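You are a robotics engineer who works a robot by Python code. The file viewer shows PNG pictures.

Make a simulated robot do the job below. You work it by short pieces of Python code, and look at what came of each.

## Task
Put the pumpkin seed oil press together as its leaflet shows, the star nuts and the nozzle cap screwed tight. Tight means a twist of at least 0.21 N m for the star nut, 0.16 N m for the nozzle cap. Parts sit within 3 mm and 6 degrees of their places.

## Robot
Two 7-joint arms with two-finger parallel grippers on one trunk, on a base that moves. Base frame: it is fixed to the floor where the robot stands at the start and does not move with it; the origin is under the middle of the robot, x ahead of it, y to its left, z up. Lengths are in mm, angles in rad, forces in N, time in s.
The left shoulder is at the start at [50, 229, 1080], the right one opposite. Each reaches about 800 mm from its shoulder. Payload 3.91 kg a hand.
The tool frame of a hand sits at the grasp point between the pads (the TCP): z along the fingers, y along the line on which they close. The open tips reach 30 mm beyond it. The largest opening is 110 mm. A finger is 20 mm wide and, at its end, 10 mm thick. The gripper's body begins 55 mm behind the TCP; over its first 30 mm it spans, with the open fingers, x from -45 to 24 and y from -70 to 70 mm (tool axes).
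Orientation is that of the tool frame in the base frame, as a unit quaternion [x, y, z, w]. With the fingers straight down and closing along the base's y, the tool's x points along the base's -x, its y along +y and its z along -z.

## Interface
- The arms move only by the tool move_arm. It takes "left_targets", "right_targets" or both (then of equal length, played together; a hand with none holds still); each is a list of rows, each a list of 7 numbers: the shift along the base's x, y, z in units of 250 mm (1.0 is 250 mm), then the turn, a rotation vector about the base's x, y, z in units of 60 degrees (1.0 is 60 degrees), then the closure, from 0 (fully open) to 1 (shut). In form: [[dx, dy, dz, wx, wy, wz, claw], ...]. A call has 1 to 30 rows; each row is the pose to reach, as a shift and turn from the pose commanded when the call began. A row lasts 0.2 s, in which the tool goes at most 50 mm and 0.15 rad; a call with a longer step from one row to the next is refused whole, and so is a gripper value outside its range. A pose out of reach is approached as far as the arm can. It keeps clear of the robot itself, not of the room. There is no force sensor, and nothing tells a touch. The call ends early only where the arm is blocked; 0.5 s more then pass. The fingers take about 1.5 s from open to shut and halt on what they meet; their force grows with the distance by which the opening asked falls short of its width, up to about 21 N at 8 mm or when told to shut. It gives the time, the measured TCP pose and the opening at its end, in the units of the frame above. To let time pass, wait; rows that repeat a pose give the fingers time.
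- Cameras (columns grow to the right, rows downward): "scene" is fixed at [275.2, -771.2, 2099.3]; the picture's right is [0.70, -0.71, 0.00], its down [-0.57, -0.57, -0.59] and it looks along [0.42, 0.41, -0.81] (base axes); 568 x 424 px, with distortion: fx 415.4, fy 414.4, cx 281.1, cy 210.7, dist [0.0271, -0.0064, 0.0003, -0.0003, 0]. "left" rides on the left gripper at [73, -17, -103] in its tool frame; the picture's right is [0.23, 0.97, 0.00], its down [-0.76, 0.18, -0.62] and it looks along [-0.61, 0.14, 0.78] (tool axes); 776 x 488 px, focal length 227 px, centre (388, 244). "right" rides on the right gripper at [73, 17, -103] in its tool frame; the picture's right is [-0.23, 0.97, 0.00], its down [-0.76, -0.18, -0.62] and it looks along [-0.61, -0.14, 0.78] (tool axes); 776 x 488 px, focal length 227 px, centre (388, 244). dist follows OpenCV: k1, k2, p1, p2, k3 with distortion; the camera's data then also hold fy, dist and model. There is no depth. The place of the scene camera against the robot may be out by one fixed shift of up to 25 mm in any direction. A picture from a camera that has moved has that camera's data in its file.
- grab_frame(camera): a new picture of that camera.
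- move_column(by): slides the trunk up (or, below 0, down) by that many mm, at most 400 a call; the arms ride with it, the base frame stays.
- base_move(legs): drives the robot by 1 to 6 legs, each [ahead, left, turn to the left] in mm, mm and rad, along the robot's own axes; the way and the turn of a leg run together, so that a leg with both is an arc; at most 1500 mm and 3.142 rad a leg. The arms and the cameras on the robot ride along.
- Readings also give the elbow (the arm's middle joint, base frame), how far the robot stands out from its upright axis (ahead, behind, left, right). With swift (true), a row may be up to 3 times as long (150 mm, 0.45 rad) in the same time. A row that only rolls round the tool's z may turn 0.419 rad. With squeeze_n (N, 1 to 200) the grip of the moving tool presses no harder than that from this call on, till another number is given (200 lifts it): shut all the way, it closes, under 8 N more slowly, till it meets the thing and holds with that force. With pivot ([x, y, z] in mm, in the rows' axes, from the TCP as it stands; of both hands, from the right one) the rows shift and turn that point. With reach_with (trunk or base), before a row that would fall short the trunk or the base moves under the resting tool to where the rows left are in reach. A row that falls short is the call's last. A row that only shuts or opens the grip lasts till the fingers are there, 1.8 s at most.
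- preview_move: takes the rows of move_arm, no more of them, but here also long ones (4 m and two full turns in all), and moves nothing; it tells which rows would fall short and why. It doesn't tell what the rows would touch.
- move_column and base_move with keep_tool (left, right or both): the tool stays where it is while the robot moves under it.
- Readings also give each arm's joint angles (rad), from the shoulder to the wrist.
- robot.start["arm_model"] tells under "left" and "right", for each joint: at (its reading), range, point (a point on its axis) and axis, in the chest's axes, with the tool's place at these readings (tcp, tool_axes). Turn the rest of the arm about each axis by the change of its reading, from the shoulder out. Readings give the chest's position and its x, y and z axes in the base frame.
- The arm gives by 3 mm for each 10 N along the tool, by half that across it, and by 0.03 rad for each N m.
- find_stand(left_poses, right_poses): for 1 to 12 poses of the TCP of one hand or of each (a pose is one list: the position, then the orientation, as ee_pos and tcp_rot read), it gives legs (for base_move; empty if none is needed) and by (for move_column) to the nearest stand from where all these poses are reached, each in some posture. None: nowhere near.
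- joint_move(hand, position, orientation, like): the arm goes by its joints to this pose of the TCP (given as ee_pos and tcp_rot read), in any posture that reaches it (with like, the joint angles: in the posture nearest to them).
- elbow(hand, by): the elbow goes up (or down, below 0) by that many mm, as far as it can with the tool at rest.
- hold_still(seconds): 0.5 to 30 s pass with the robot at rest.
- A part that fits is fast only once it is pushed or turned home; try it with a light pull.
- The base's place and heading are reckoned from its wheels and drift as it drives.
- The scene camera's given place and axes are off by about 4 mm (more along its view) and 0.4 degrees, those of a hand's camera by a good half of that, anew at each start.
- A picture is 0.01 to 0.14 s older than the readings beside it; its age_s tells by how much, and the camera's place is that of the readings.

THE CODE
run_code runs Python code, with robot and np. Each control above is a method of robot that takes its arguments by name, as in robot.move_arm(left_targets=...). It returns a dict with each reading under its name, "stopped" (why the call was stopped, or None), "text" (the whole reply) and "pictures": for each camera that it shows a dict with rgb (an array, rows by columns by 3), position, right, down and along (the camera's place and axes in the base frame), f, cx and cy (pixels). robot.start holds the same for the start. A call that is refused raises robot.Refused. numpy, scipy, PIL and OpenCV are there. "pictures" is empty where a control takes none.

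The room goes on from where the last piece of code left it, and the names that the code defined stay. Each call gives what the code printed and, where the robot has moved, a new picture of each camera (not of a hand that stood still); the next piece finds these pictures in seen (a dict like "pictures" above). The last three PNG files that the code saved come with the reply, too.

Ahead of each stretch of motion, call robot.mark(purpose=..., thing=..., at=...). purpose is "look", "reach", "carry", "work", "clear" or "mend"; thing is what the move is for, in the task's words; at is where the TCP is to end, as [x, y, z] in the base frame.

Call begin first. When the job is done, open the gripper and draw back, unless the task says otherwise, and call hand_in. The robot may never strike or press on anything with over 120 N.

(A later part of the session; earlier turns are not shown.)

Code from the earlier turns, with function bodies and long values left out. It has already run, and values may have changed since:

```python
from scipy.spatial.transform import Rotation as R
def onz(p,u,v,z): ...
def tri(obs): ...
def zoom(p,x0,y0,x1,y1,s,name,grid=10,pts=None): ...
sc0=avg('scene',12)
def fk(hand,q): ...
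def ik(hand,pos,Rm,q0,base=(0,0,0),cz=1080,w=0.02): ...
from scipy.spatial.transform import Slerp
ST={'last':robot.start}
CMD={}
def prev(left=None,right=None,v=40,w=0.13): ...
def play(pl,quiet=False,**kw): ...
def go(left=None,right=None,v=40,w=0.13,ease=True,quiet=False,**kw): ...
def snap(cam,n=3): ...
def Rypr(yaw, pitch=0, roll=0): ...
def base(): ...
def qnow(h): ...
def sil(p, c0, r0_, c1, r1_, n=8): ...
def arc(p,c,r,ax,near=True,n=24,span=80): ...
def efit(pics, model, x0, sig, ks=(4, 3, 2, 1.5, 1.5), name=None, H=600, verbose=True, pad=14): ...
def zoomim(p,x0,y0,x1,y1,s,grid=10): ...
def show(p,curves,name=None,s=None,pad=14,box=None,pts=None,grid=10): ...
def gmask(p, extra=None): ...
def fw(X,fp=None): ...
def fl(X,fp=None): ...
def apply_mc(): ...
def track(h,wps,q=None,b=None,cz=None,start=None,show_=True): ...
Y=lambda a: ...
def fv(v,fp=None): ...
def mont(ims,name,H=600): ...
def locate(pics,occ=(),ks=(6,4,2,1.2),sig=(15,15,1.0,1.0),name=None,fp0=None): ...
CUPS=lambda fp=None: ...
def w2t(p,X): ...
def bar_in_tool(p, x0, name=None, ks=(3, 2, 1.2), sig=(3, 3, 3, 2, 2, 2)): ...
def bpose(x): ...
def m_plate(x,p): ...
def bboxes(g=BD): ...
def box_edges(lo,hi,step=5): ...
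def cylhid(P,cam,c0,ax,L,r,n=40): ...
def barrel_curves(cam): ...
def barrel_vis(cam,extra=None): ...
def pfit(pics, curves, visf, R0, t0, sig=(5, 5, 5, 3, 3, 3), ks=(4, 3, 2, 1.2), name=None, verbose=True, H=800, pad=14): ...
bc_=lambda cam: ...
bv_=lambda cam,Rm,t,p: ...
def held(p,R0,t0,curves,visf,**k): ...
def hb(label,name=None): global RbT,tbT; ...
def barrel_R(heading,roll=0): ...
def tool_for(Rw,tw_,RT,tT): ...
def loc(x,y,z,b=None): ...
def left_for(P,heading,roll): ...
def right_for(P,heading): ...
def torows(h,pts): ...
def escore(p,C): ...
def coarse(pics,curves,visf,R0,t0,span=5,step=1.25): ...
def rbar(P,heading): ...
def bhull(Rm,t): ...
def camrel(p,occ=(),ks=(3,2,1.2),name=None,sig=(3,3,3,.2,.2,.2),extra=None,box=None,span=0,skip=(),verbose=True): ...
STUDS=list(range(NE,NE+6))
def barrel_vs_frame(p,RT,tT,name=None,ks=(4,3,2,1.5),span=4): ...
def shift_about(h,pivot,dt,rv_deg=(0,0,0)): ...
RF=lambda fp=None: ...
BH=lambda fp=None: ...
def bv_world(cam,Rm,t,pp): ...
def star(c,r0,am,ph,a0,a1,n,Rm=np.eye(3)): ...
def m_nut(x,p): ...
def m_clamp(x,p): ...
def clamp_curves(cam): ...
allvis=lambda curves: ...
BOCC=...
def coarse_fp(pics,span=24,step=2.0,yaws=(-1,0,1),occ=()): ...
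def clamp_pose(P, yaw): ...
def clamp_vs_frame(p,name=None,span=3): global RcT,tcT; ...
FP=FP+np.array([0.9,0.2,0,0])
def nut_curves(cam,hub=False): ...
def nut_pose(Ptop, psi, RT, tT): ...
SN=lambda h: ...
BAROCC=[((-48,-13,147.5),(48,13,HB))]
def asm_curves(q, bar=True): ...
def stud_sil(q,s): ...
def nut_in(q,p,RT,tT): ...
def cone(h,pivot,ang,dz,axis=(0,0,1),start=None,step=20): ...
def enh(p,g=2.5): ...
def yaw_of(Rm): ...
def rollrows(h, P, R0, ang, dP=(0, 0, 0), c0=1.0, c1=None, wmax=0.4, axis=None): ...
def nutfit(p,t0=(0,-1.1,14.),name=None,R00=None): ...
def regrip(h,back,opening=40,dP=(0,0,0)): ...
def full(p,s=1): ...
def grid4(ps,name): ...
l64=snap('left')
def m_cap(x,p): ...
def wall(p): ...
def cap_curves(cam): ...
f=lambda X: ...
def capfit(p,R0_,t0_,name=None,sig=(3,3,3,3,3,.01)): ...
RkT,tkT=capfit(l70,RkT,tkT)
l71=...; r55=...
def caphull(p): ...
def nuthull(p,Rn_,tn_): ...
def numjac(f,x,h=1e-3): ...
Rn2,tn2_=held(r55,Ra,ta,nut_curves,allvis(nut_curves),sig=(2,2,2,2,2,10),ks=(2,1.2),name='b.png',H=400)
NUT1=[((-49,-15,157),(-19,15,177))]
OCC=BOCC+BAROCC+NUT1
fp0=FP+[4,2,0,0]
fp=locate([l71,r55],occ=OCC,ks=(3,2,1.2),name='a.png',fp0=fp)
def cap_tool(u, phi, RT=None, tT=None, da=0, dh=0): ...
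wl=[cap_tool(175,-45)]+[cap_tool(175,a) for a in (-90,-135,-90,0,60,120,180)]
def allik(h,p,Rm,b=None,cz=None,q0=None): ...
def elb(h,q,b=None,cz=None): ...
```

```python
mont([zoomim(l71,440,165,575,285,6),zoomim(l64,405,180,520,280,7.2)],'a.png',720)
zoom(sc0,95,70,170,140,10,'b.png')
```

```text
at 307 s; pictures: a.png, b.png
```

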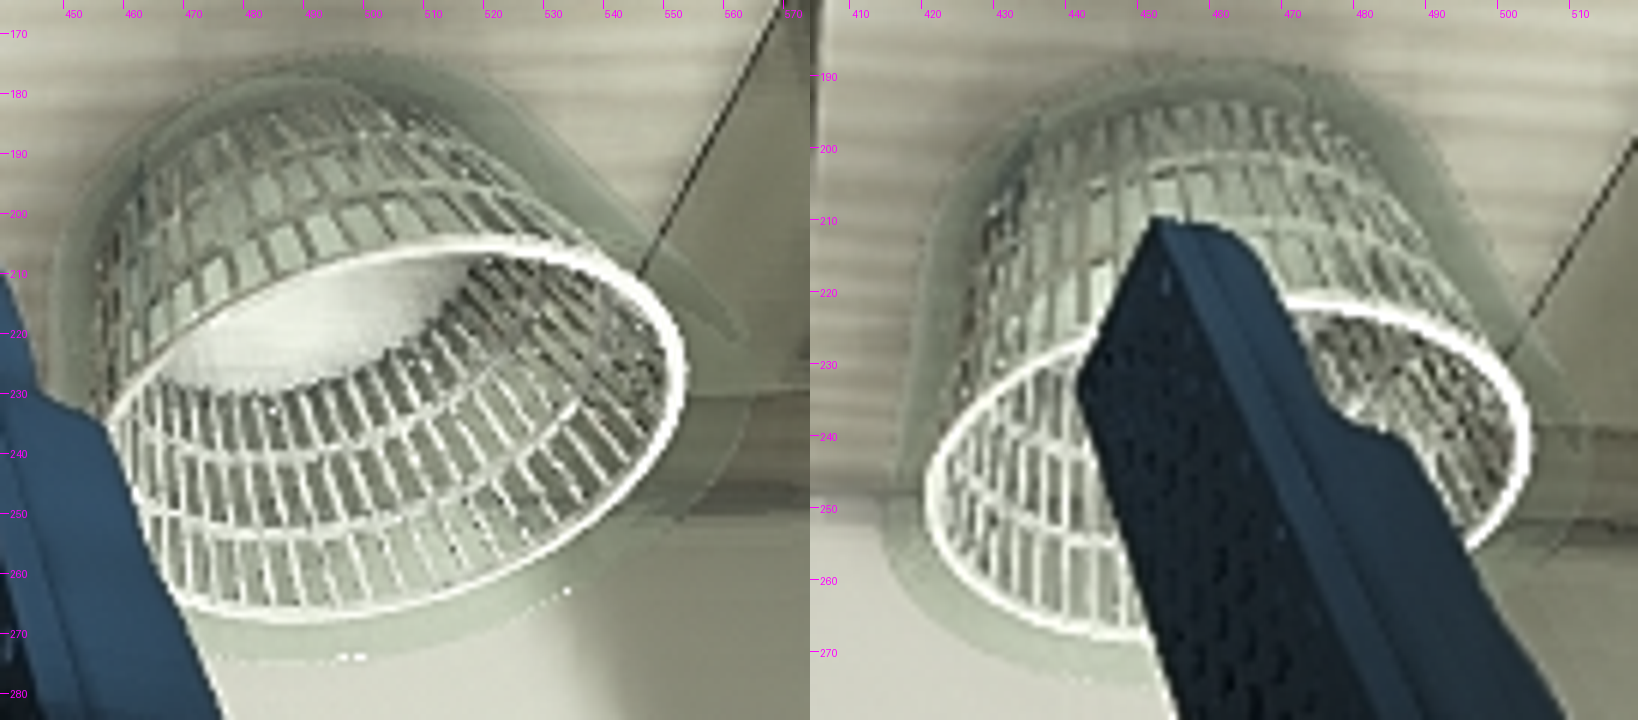

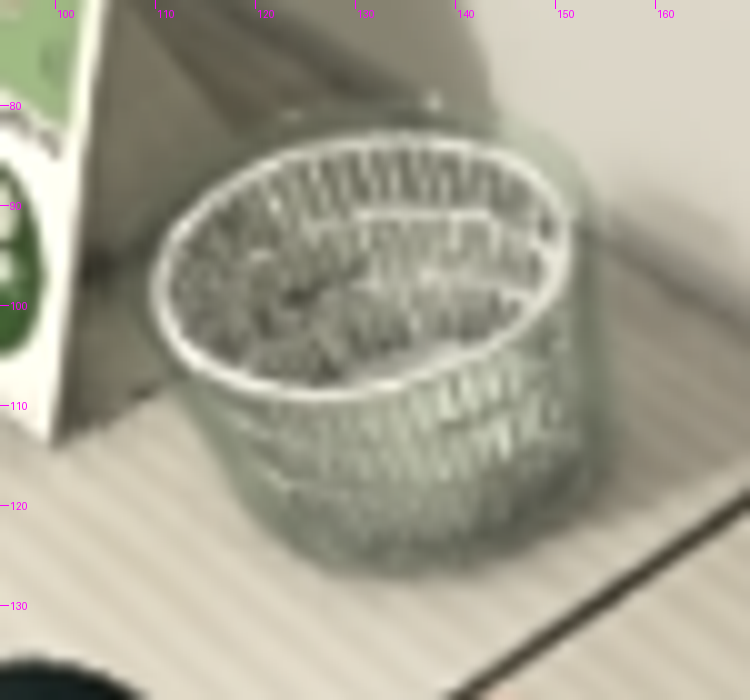

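```python
FP0=np.array([727.8,308.4,853.9,5.85])
def circfit(P):
    A=np.c_[2*P[:,:2],np.ones(len(P))]; s=np.linalg.lstsq(A,(P[:,:2]**2).sum(1),rcond=None)[0]; return s[:2],np.sqrt(s[2]+s[:2]@s[:2])
for z in (950,965,980):
    P=np.array([fl(onz(l71,*uv,z)) for uv in [(458,234),(490,209.5),(522,205),(545,212),(552.5,226),(540,246),(515,262),(488,267),(470,264)]])
    Q=np.array([fl(onz(sc0,*uv,z),FP0) for uv in [(110,98),(120,87),(135,83),(148,87),(151.5,94),(143,104),(126,109),(114,105)]])
    O=np.array([fl(onz(l71,*uv,z+8)) for uv in [(565,230),(560,243),(534,263),(497,274)]])
    c,rr=circfit(P); print(z,c,rr,circfit(Q),np.linalg.norm(O[:,:2]-c,axis=1))
```

```text
950 [173.6 389.1] 85.29966744004558 (array([175.2, 399.5]), np.float64(85.31563657901732)) [103.3 105.7 104.  103.8]
965 [157.1 380.8] 81.1043181280414 (array([165.8, 381.1]), np.float64(84.20899977124088)) [ 98.  100.1  98.3  98. ]
980 [140.5 372.6] 76.90896881603757 (array([156.4, 362.7]), np.float64(83.10236296346497)) [92.7 94.5 92.6 92.3]
at 307 s; pictures: none, as the robot has not moved
```

```python
pV,RV=cap_tool(178,-20)
print(pV, np.degrees(R.from_matrix(RV@CMD['left'][1].T).magnitude()))
p0,R0,_=CMD['left']
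sl=Slerp([0,1],R.from_matrix([R0,RV]))
wl=[(p0*(1-s)+pV*s+[0,12*np.sin(np.pi*s),25*np.sin(np.pi*s)],sl(s).as_matrix(),1.0) for s in (0.25,0.5,0.75,1)]
track('left',wl)
for p,Rm,_ in wl: print('wrist',fl(p-190*Rm[:,2]),'cam',fl(p+Rm@[73,-17,-103]),'cap',fl(p+Rm@tkT))
SF=lambda h:fw([34,0,h])
p0,R0,_=CMD['right']; print(yaw_of(R0))
pH=SF(198+15)
track('right',[(p0*0.5+pH*0.5+[0,0,15],Y(150)),(pH+[0,0,20],Y(215)),(pH,Y(225)),(pH-[0,0,20],Y(225))])
```

```text
[725.8 513.6 984.2] 144.8344313102149
left [ 670.5  513.7 1140.6] [1.68, 0.84, -1.29, 1.44, -1.19, 1.92, -2.29] err 0.0 elbow [ 447.1  686.  1212.2]
left [ 688.9  520.  1101.7] [1.54, 0.8, -1.31, 1.14, -0.92, 1.91, -2.0] err 0.0 elbow [ 458.3  678.4 1180.6]
left [ 707.4  519.3 1048.1] [1.34, 0.8, -1.3, 0.98, -0.65, 1.77, -1.7] err 0.0 elbow [ 452.3  678.7 1134.7]
left [725.8 513.6 984.2] [1.09, 0.84, -1.27, 0.98, -0.37, 1.48, -1.43] err 0.0 elbow [ 426.   684.6 1085.7]
wrist [-17.1 268.1 466.9] cam [-102.3  222.4  404.9] cap [-62.  209.3 255.2]
wrist [ 37.6 329.5 387.7] cam [-34.9 241.5 374.3] cap [-49.2 202.7 224.4]
wrist [ 46.2 379.4 276.6] cam [ 19.8 271.4 305.5] cap [-28.4 190.4 181.8]
wrist [ 12.7 399.5 160.2] cam [ 48.2 301.6 208.6] cap [ -0.4 178.  127.7]
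79.12703897815675
right [ 720.4  258.3 1133.2] [1.81, 0.18, -1.47, 1.27, 1.76, -1.77, -1.39] err 0.0 elbow [ 604.4  -11.5 1258.7]
right [ 779.8  306.  1086.3] [1.73, -0.08, -1.51, 0.78, 1.65, -1.71, -2.77] err 0.0 elbow [ 599.6   69.5 1231.9]
right [ 779.8  306.  1066.3] [1.69, -0.07, -1.52, 0.81, 1.64, -1.68, -2.93] err 0.0 elbow [ 602.    66.1 1221.4]
right [ 779.8  306.  1046.3] [1.66, -0.06, -1.54, 0.83, 1.62, -1.65, -2.92] err 0.0 elbow [ 603.8   63.6 1211.1]
at 307 s; pictures: none, as the robot has not moved
```

```python
Rt=Y(220); pH=SF(198.5)-Rt@np.array([0.9,0,14.9])
wr=[(CMD['right'][0]*0.45+pH*0.55+[0,0,15],Y(155),1.0),(pH+[0,0,18],Y(213),1.0),(pH,Rt,1.0,12)]
r=prev(left=wl,right=wr,w=0.135)
if 'short' not in r['text']:
    robot.mark(purpose='carry',thing='star nut',at=[float(x) for x in pH])
    r=go(left=wl,right=wr,w=0.135)
    l72=snap('left'); r56=snap('right'); apply_mc()
```

```text
21 rows: every row is in reach
t 312.0 stopped None base [228.2, 212.7, 0.111] chest z 1178.8
  left [725.5 514.5 984.2] err [-0.3  0.9 -0. ] 0.2deg w 43.5 elbow [428.9, 691.8, 1087.7] q [1.134, 0.852, -1.351, 1.005, -0.314, 1.459, -1.454]
  right [ 779.2  305.6 1067.3] err [0.1 0.2 0.6] 0.3deg w 27.7 elbow [605.6, 63.4, 1219.6] q [1.698, -0.044, -1.511, 0.852, 1.628, -1.691, -2.82]
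at 312 s; pictures: scene, right, left
```

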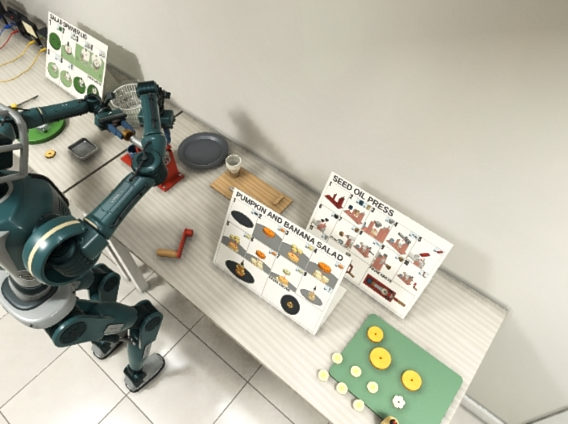

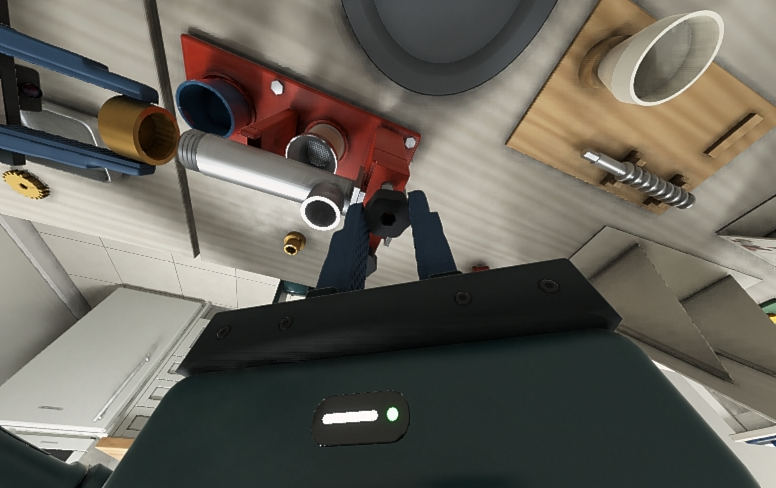

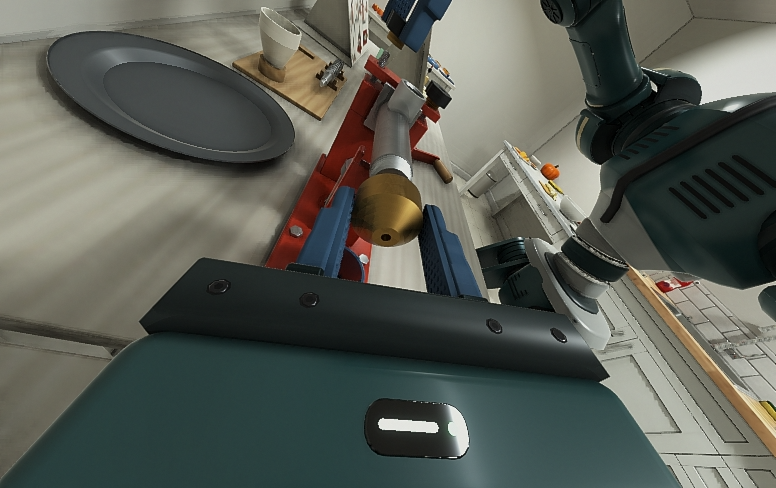

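```python
gmask(r56,nuthull(r56,Rn2,tn2_)+CUPS()); gmask(l72,caphull(l72)+CUPS())
print(STUDS)
q56=camrel(r56,occ=OCC,span=3,name='b.png',skip=STUDS)
Rn2,tn2_=held(r56,Rn2,tn2_,nut_curves,allvis(nut_curves),sig=(1,1,1,1,1,5),ks=(2,1.2)); print(tn2_)
print('nut in frame',nut_in(q56,r56,Rn2,tn2_))
mont([zoomim(enh(l72,1.3),355,15,455,115,8),show(q56,stud_sil(q56,1),box=(360,165,415,245),s=10)],'a.png',800)
```

```text
[40, 41, 42, 43, 44, 45]
camrel shift [ 0.7 -1.1 -1.7] rot [0.02, 0.19, -0.12] sd [0.53, 0.57, 0.61] med 0.17 n 65
numpy/_core/fromnumeric.py:3860: RuntimeWarning: Mean of empty slice.
  return _methods._mean(a, axis=axis, dtype=dtype,
numpy/_core/_methods.py:144: RuntimeWarning: invalid value encountered in scalar divide
  ret = ret.dtype.type(ret / rcount)
pfit d [0.0, 0.0, 0.0, 0.0, 0.0, 0.0] sd [1.0, 1.0, 1.0, 1.0, 1.0, 5.0] med nan n 0
[ 0.9 -1.2 14.9]
nut in frame [array([ 32.4,  -1. , 198.4]), array([ 32.3,  -1. , 176.4])]
at 312 s; pictures: b.png, a.png
```

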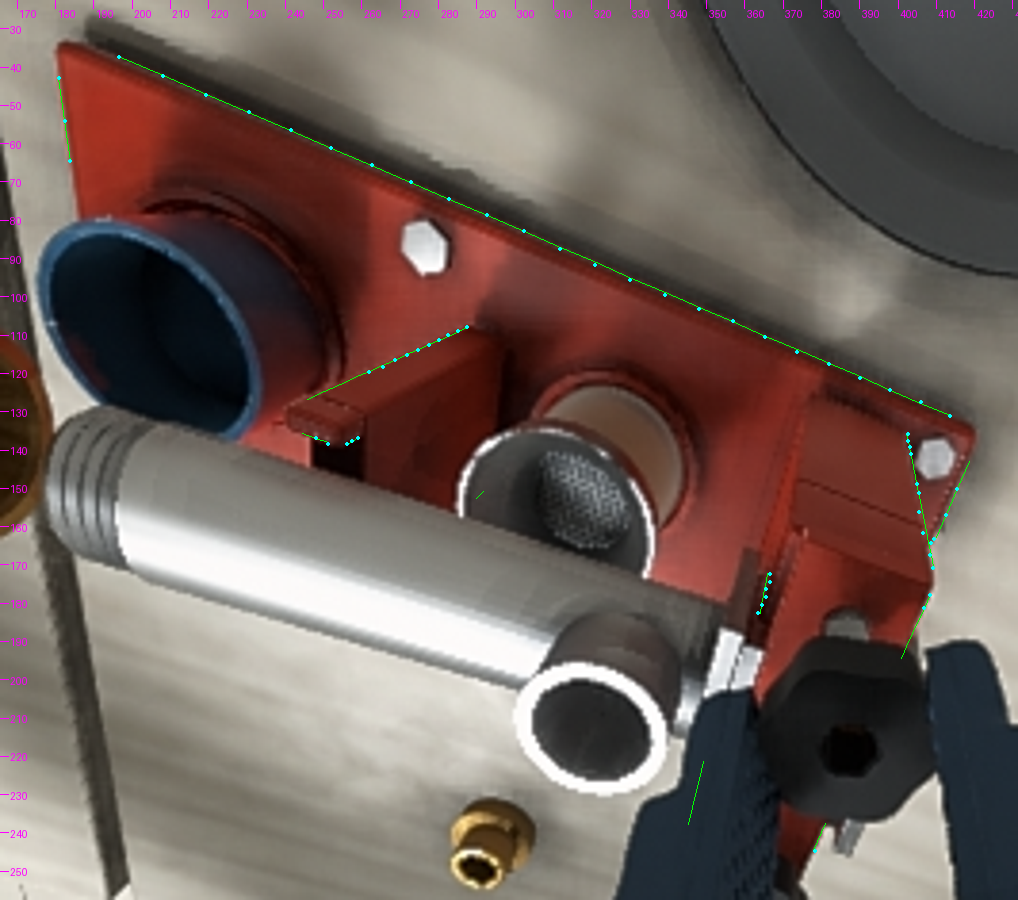

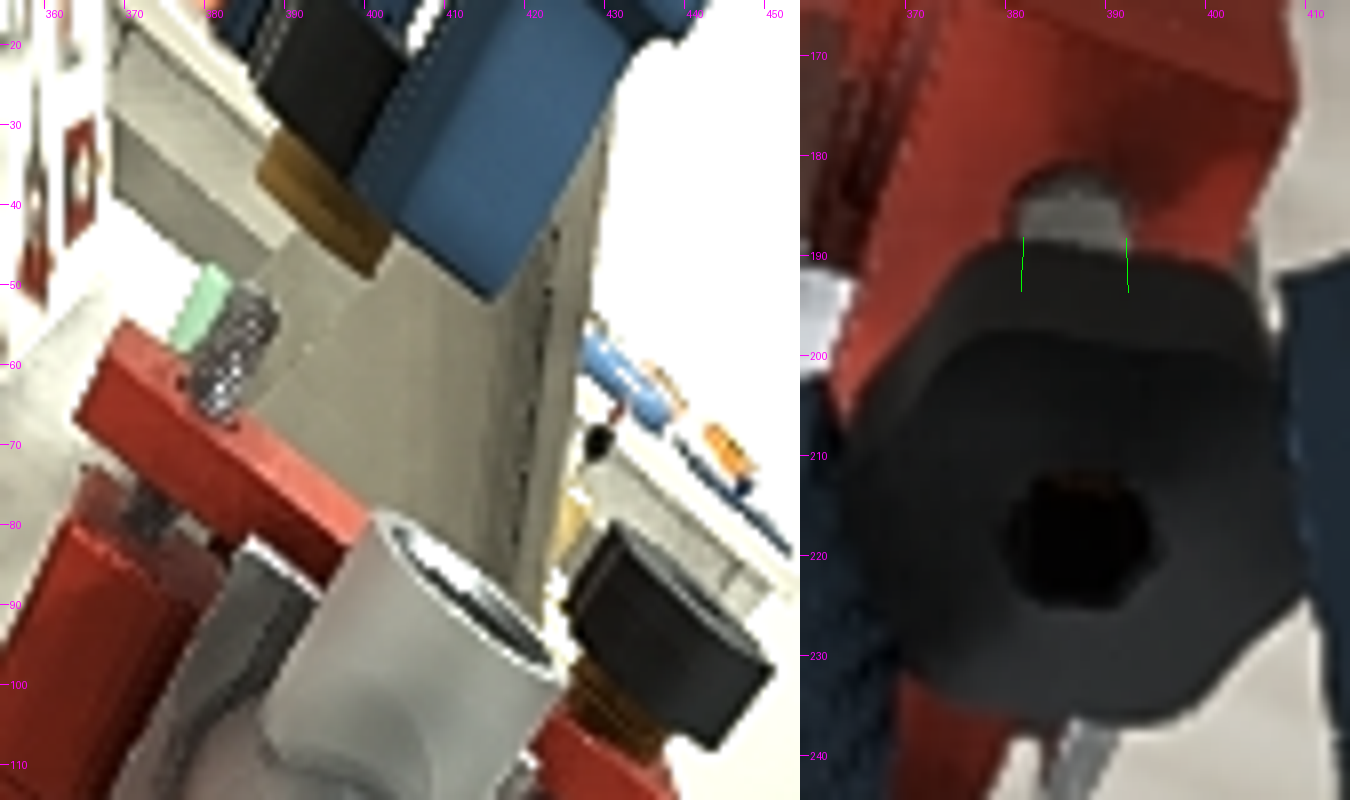

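```python
def hub_c(q,a,u,h): return list(sil(q,fw([a,u,h+0.8]),8.5,fw([a,u,h+4.5]),8.5,4))+[arc(q,fw([a,u,h]),8.5,[0,0,1],near=True,n=12,span=70)]
def m_st(x,p): return list(sil(p,fw([34+x[0],0,159+x[1]]),3.85,fw([34+x[0],0,168+x[1]]),3.85,6))
xs=efit([l72],m_st,[0,0],[3,0.01],ks=(4,3,2,1.2))
def m_hb(x,p): return hub_c(p,x[0],-1,x[1])
xh=efit([l72],m_hb,[32,178],[3,3],ks=(4,3,2,1.2))
show(enh(l72,1.3),m_st(xs,l72)+m_hb(xh,l72),'a.png',box=(365,20,420,75),s=14)
print('hub minus stud along a',xh[0]-34-xs[0])
```

```text
fit [1.81, 0.0] sd [0.17, 0.01] med px [0.26] [12]
fit [33.57, 176.99] sd [0.2, 0.12] med px [0.15] [20]
hub minus stud along a -2.24561120783487
at 312 s; pictures: a.png
```

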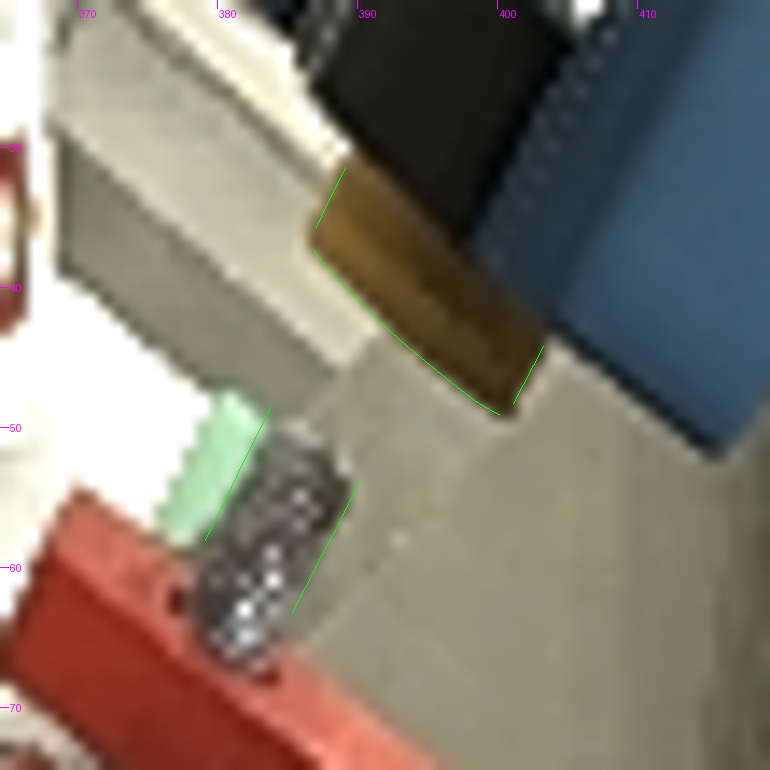

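```python
p0,R0,_=CMD['right']
r=go(right=[(p0+fv([2.0,1.2,-4]),R0,1.0,5),(p0+fv([2.0,1.2,-12]),R0,1.0,5)])
l73=snap('left'); r57=snap('right'); apply_mc()
mont([zoomim(enh(l73,1.3),360,20,425,85,12),zoomim(enh(r57,1.8),350,165,425,245,9)],'a.png',700)
```

```text
t 313.2 stopped None base [228.2, 212.7, 0.111] chest z 1178.8
  left [725.7 514.4 984. ] err [-0.1  0.8 -0.2] 0.2deg w 43.5 elbow [426.0, 688.3, 1088.3] q [1.134, 0.85, -1.351, 1.004, -0.314, 1.461, -1.456]
  right [ 780.5  306.2 1055.3] err [-0.5 -0.6  0.6] 0.2deg w 27.7 elbow [606.4, 62.8, 1206.5] q [1.676, -0.047, -1.517, 0.846, 1.614, -1.676, -2.822]
at 313 s; pictures: scene, right, a.png
```

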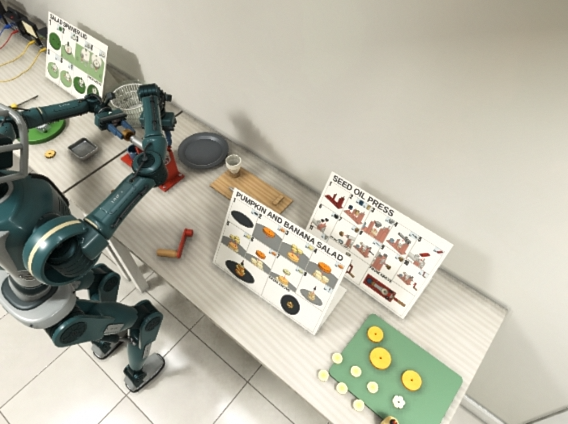

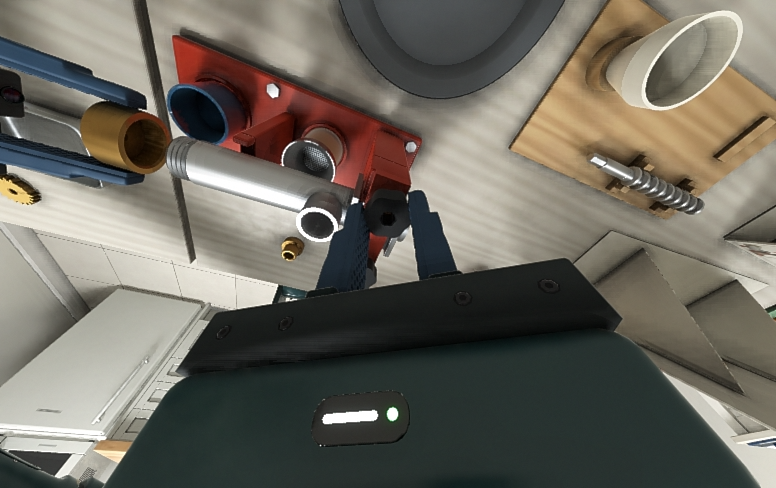

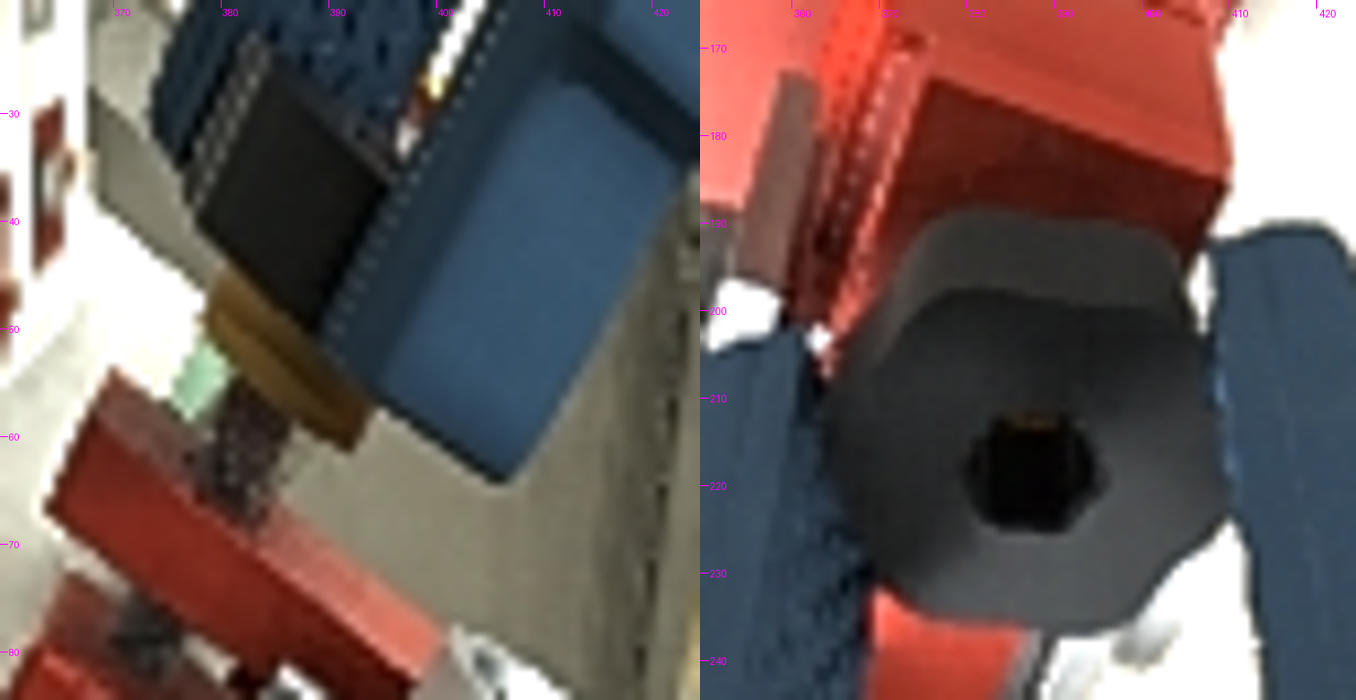

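```python
p0,R0,_=CMD['right']
r=go(right=[(p0+fv([0,0,-8]),R0,1.0,4)])
l74=snap('left'); r58=snap('right'); apply_mc()
def m_hb(x,p): return hub_c(p,x[0],0,x[1])
for p,h0 in ((l73,165),(l74,158)): efit([p],m_hb,[35.5,h0],[2,2],ks=(3,2,1.2))
mont([zoomim(enh(l74,1.3),360,20,425,85,12),zoomim(enh(r58,1.8),350,165,425,245,9)],'a.png',700)
```

```text
t 314.1 stopped None base [228.2, 212.7, 0.111] chest z 1179.0
  left [725.2 514.4 984.4] err [-0.6  0.8  0.2] 0.4deg w 43.5 elbow [426.0, 688.3, 1088.3] q [1.134, 0.85, -1.351, 1.004, -0.314, 1.461, -1.456]
  right [ 780.6  305.8 1049.7] err [-0.4 -1.   3. ] 0.3deg w 27.6 elbow [607.2, 64.7, 1210.2] q [1.667, -0.047, -1.518, 0.846, 1.609, -1.667, -2.824]
fit [35.4, 164.03] sd [0.2, 0.14] med px [0.16] [20]
fit [35.76, 159.59] sd [0.21, 0.14] med px [0.2] [20]
at 314 s; pictures: scene, right, a.png
```

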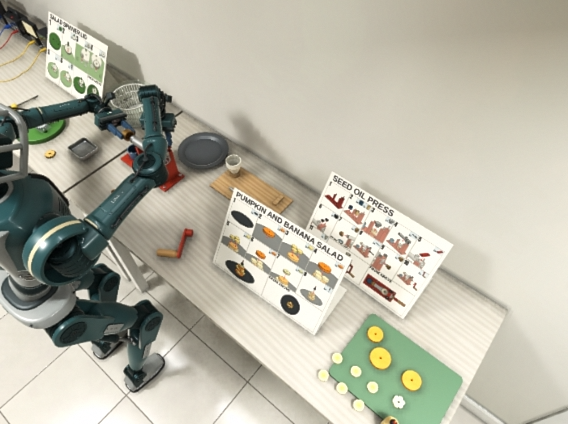

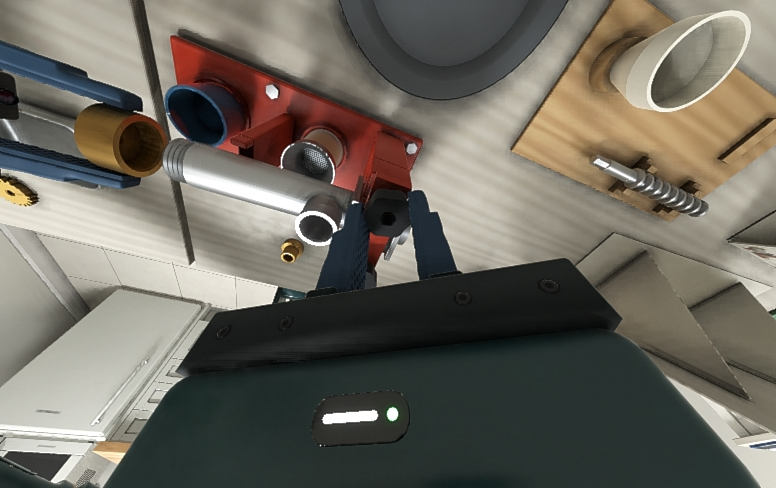

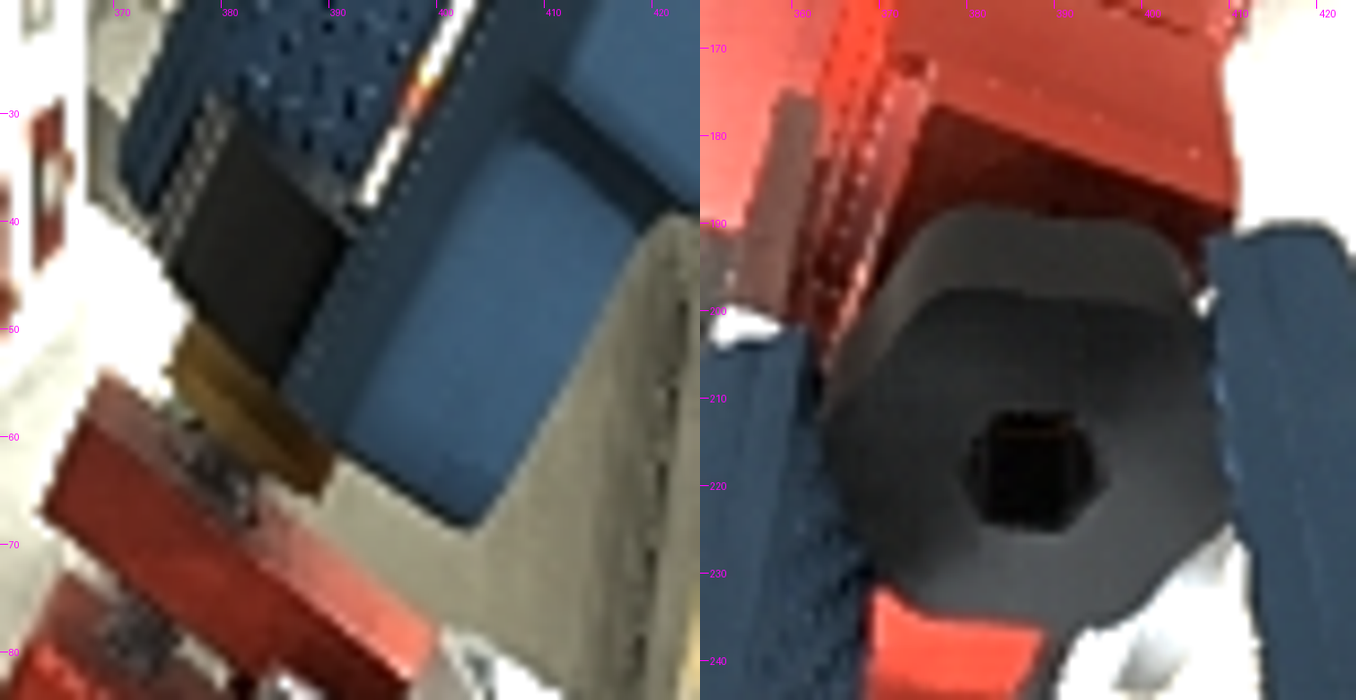

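```python
def stroke(h,ang,dz,off=(0,0),wmax=0.3,**kw):
    # roll clockwise about the line through the tool point off, advancing dz along the tool
    p0,R0,c=CMD[h]; o=np.array([off[0],off[1],0.]); A=p0+R0@o
    pts=[(P-Rm@o,Rm,cc) for P,Rm,cc in rollrows(h,A,R0,ang,dP=R0[:,2]*dz,c0=c,wmax=wmax)]
    try: return play({h:pts},**kw)
    except robot.Refused: return play({h:pts},swift=True,**kw)
robot.mark(purpose='work',thing='star nut',at=[float(x) for x in CMD['right'][0]])
r=stroke('right',328,0.0,off=(0.7,0))
r59=snap('right'); l75=snap('left'); apply_mc(); Ra,ta=nutfit(r59,t0=tn2_)
efit([l75],m_hb,[35.5,158.5],[2,2],ks=(3,2,1.2))
mont([zoomim(enh(l75,1.3),360,20,425,85,12),zoomim(enh(r59,1.8),350,165,425,245,9)],'a.png',700)
```

```text
t 318.7 stopped None base [228.3, 212.7, 0.113] chest z 1184.5
  left [726.  515.  983.8] err [ 0.2  1.4 -0.4] 0.2deg w 43.5 elbow [427.4, 689.0, 1089.4] q [1.112, 0.838, -1.323, 0.984, -0.335, 1.471, -1.459]
  right [ 781.6  306.9 1049.7] err [0.3 0.3 3. ] 0.4deg w 27.5 elbow [604.4, 61.7, 1218.8] q [1.674, -0.044, -1.562, 0.855, 1.642, -1.639, 2.908]
pfit d [0.05, -0.22, 0.36, -0.05, -0.06, -2.84] sd [0.19, 0.3, 0.53, 0.97, 0.98, 1.36] med 0.07 n 33
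nut in tool [ 1.1 -1.2 14.5] turn [ -0.1  -0.1 -16.8]
fit [36.19, 158.56] sd [0.21, 0.16] med px [0.27] [19]
at 319 s; pictures: scene, right, a.png
```

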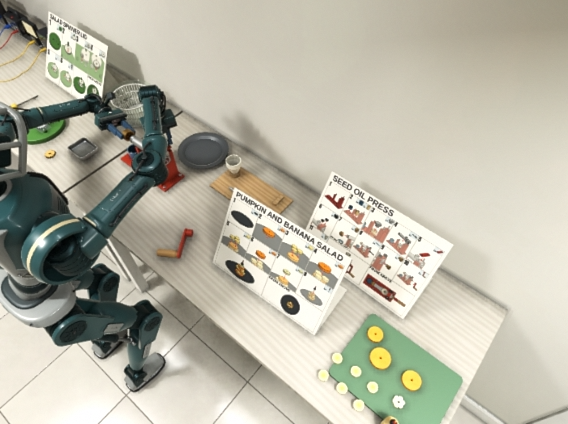

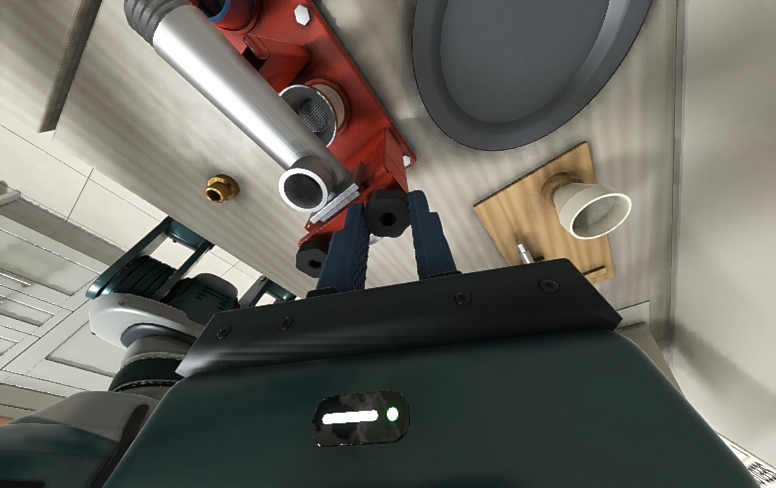

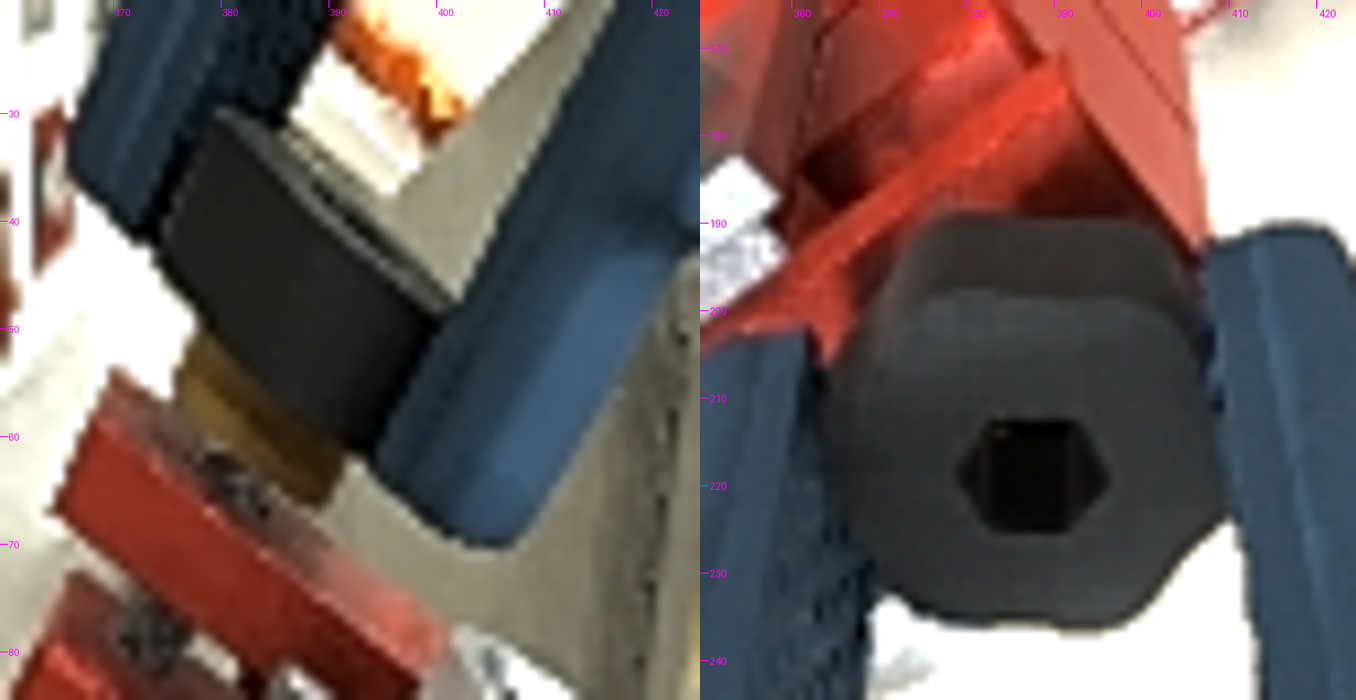

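```python
p0,R0,_=CMD['right']
d=R0@np.array([0.7,0,0])+[0,0,1.6]
regrip('right',328,dP=d)
r60=snap('right'); apply_mc(); Ra,ta=nutfit(r60,t0=(0,-1.1,14.5))
r=stroke('right',328,1.14,off=(np.clip(ta[0]*0.7,-1,1),0))
r61=snap('right'); apply_mc(); Rb,tb=nutfit(r61,t0=ta)
regrip('right',328,dP=(0,0,0))
r62=snap('right'); apply_mc(); Ra,ta=nutfit(r62,t0=(0,-1.1,14.5))
r=stroke('right',328,1.14,off=(np.clip(ta[0]*0.7,-1,1),0))
r63=snap('right'); l76=snap('left'); apply_mc(); Rb,tb=nutfit(r63,t0=ta)
mont([zoomim(enh(l76,1.3),360,20,425,85,12),zoomim(enh(r63,1.8),350,165,425,245,9)],'a.png',700)
```

```text
t 319.3 stopped None base [228.2, 212.7, 0.111] chest z 1184.5
  left [725.4 514.4 983.8] err [-0.4  0.8 -0.4] 0.3deg w 43.5 elbow [427.4, 689.0, 1089.4] q [1.112, 0.838, -1.323, 0.984, -0.335, 1.471, -1.457]
  right [ 781.1  304.7 1046.7] err [-0.2 -1.9  0. ] 0.1deg w 40.2 elbow [606.6, 61.3, 1213.1] q [1.669, -0.04, -1.564, 0.862, 1.641, -1.635, 2.904]
t 323.6 stopped None base [228.2, 212.7, 0.111] chest z 1179.4
  left [725.5 514.5 983.6] err [-0.3  0.9 -0.6] 0.3deg w 43.5 elbow [426.8, 689.9, 1087.6] q [1.115, 0.845, -1.311, 0.998, -0.342, 1.468, -1.443]
  right [ 781.5  306.7 1048.7] err [-0.  -0.6  0.4] 0.0deg w 27.5 elbow [608.1, 61.3, 1206.6] q [1.669, -0.047, -1.531, 0.846, 1.621, -1.662, -2.826]
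pfit d [-0.37, -1.27, 0.86, -0.14, 0.24, 0.72] sd [0.21, 0.28, 0.53, 0.98, 0.92, 1.36] med 0.07 n 36
nut in tool [ 1.3 -1.  13.6] turn [-0.2  0.2 14.7]
t 328.2 stopped None base [228.2, 212.7, 0.111] chest z 1181.7
  left [725.1 514.3 984. ] err [-0.7  0.7 -0.2] 0.3deg w 43.5 elbow [428.6, 689.1, 1088.9] q [1.117, 0.843, -1.321, 0.995, -0.335, 1.468, -1.45]
  right [ 781.   305.1 1047.8] err [-1.  -1.9  0.6] 0.4deg w 27.5 elbow [605.0, 67.2, 1214.4] q [1.686, -0.054, -1.581, 0.833, 1.67, -1.641, 2.896]
pfit d [0.09, 0.27, -0.5, -0.3, -0.29, 6.32] sd [0.2, 0.34, 0.56, 0.81, 0.79, 0.96] med 0.10 n 35
nut in tool [ 1.  -1.1 14.1] turn [-0.3 -0.3 12.3]
t 328.7 stopped None base [228.3, 212.7, 0.113] chest z 1181.7
  left [725.4 514.6 983.6] err [-0.4  1.  -0.6] 0.3deg w 43.5 elbow [428.6, 689.1, 1088.9] q [1.117, 0.843, -1.321, 0.995, -0.335, 1.468, -1.45]
  right [ 782.   306.5 1047.3] err [ 0.  -0.5  0.1] 0.2deg w 40.5 elbow [608.9, 64.4, 1214.4] q [1.686, -0.049, -1.58, 0.841, 1.667, -1.632, 2.896]
t 333.0 stopped None base [228.2, 212.7, 0.111] chest z 1181.3
  left [725.4 514.4 983.6] err [-0.4  0.8 -0.6] 0.2deg w 43.5 elbow [426.7, 690.2, 1086.6] q [1.107, 0.84, -1.306, 0.991, -0.347, 1.471, -1.447]
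  right [ 781.4  306.3 1047.8] err [-0.6 -0.7  0.6] 0.3deg w 27.4 elbow [605.5, 62.9, 1207.8] q [1.655, -0.045, -1.515, 0.85, 1.599, -1.663, -2.827]
pfit d [0.22, -1.13, 0.54, -0.1, -0.07, 0.32] sd [0.2, 0.31, 0.56, 0.98, 0.98, 1.44] med 0.14 n 33
nut in tool [ 1.1 -1.  14. ] turn [ -0.1  -0.1 -13.7]
t 337.6 stopped None base [228.2, 212.7, 0.111] chest z 1181.3
  left [725.2 514.6 983.7] err [-0.6  1.  -0.5] 0.2deg w 43.5 elbow [426.7, 690.2, 1086.6] q [1.115, 0.843, -1.318, 0.993, -0.339, 1.468, -1.449]
  right [ 781.3  305.7 1046.2] err [-1.  -1.   0.2] 0.2deg w 27.4 elbow [609.0, 63.5, 1213.3] q [1.676, -0.044, -1.562, 0.85, 1.649, -1.639, 2.902]
pfit d [0.12, 0.08, -0.09, -0.05, -0.1, 0.67] sd [0.18, 0.3, 0.52, 0.97, 0.98, 1.38] med 0.14 n 37
nut in tool [ 1.1 -1.2 14.1] turn [ -0.1  -0.1 -13.3]
at 338 s; pictures: scene, a.png
```

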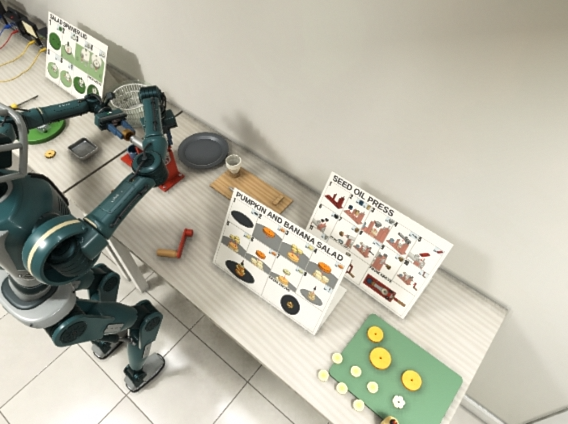

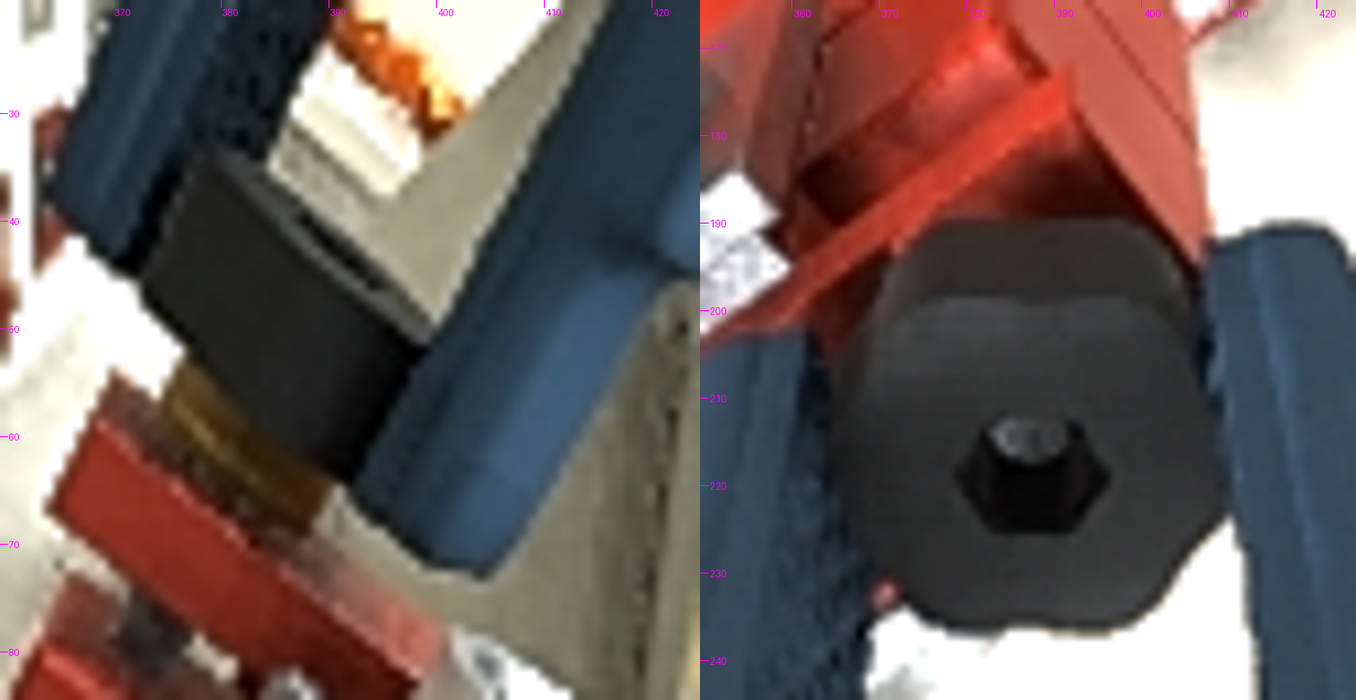

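```python
p0,R0,_=CMD['right']
regrip('right',328,dP=R0@np.array([0.7,0,0])+[0,0,0.3])
r64=snap('right'); apply_mc(); Ra,ta=nutfit(r64,t0=(0.3,-1.1,14.5))
r=stroke('right',328,1.14,off=(np.clip(ta[0]*0.7,-1,1),0),wmax=0.26)
r65=snap('right'); l77=snap('left'); apply_mc(); Rb,tb=nutfit(r65,t0=ta)
mont([zoomim(enh(l77,1.3),360,20,425,85,12),zoomim(enh(r64,1.8),350,165,425,245,9),zoomim(enh(r65,1.8),350,165,425,245,9)],'a.png',600)
```

```text
t 338.1 stopped None base [228.3, 212.7, 0.111] chest z 1181.3
  left [725.4 514.3 983.6] err [-0.4  0.7 -0.6] 0.3deg w 43.5 elbow [426.7, 690.2, 1086.6] q [1.115, 0.843, -1.318, 0.993, -0.339, 1.468, -1.449]
  right [ 784.1  304.5 1047.7] err [ 1.8 -2.2  1.7] 0.4deg w 40.1 elbow [606.4, 59.5, 1213.8] q [1.677, -0.044, -1.562, 0.846, 1.648, -1.641, 2.901]
t 342.4 stopped None base [228.2, 212.7, 0.113] chest z 1182.8
  left [725.2 514.7 983.6] err [-0.6  1.1 -0.6] 0.3deg w 43.5 elbow [427.5, 687.5, 1088.3] q [1.115, 0.841, -1.321, 0.991, -0.335, 1.468, -1.452]
  right [ 782.9  307.  1045.6] err [ 0.4 -0.4 -0.7] 0.5deg w 27.2 elbow [606.7, 67.2, 1210.3] q [1.658, -0.054, -1.531, 0.833, 1.616, -1.658, -2.838]
pfit d [-0.04, 0.04, 1.07, -0.13, 0.09, 3.14] sd [0.22, 0.28, 0.53, 0.98, 0.95, 1.33] med 0.07 n 34
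nut in tool [ 0.3 -1.1 13.4] turn [-0.1  0.1 17.1]
t 347.6 stopped None base [228.2, 212.7, 0.113] chest z 1183.7
  left [725.3 514.7 983.6] err [-0.5  1.1 -0.6] 0.2deg w 43.5 elbow [427.5, 687.5, 1088.3] q [1.114, 0.841, -1.318, 0.99, -0.339, 1.47, -1.452]
  right [ 781.4  306.9 1043.8] err [-1.2 -0.4 -1.4] 0.2deg w 27.2 elbow [604.8, 62.1, 1209.0] q [1.665, -0.047, -1.552, 0.846, 1.632, -1.641, 2.901]
pfit d [0.11, 0.09, -0.26, -0.02, -0.11, 9.82] sd [0.22, 0.33, 0.56, 0.99, 0.98, 1.42] med 0.09 n 30
nut in tool [ 0.2 -1.2 13.7] turn [-0.  -0.1 15.8]
at 348 s; pictures: scene, a.png
```

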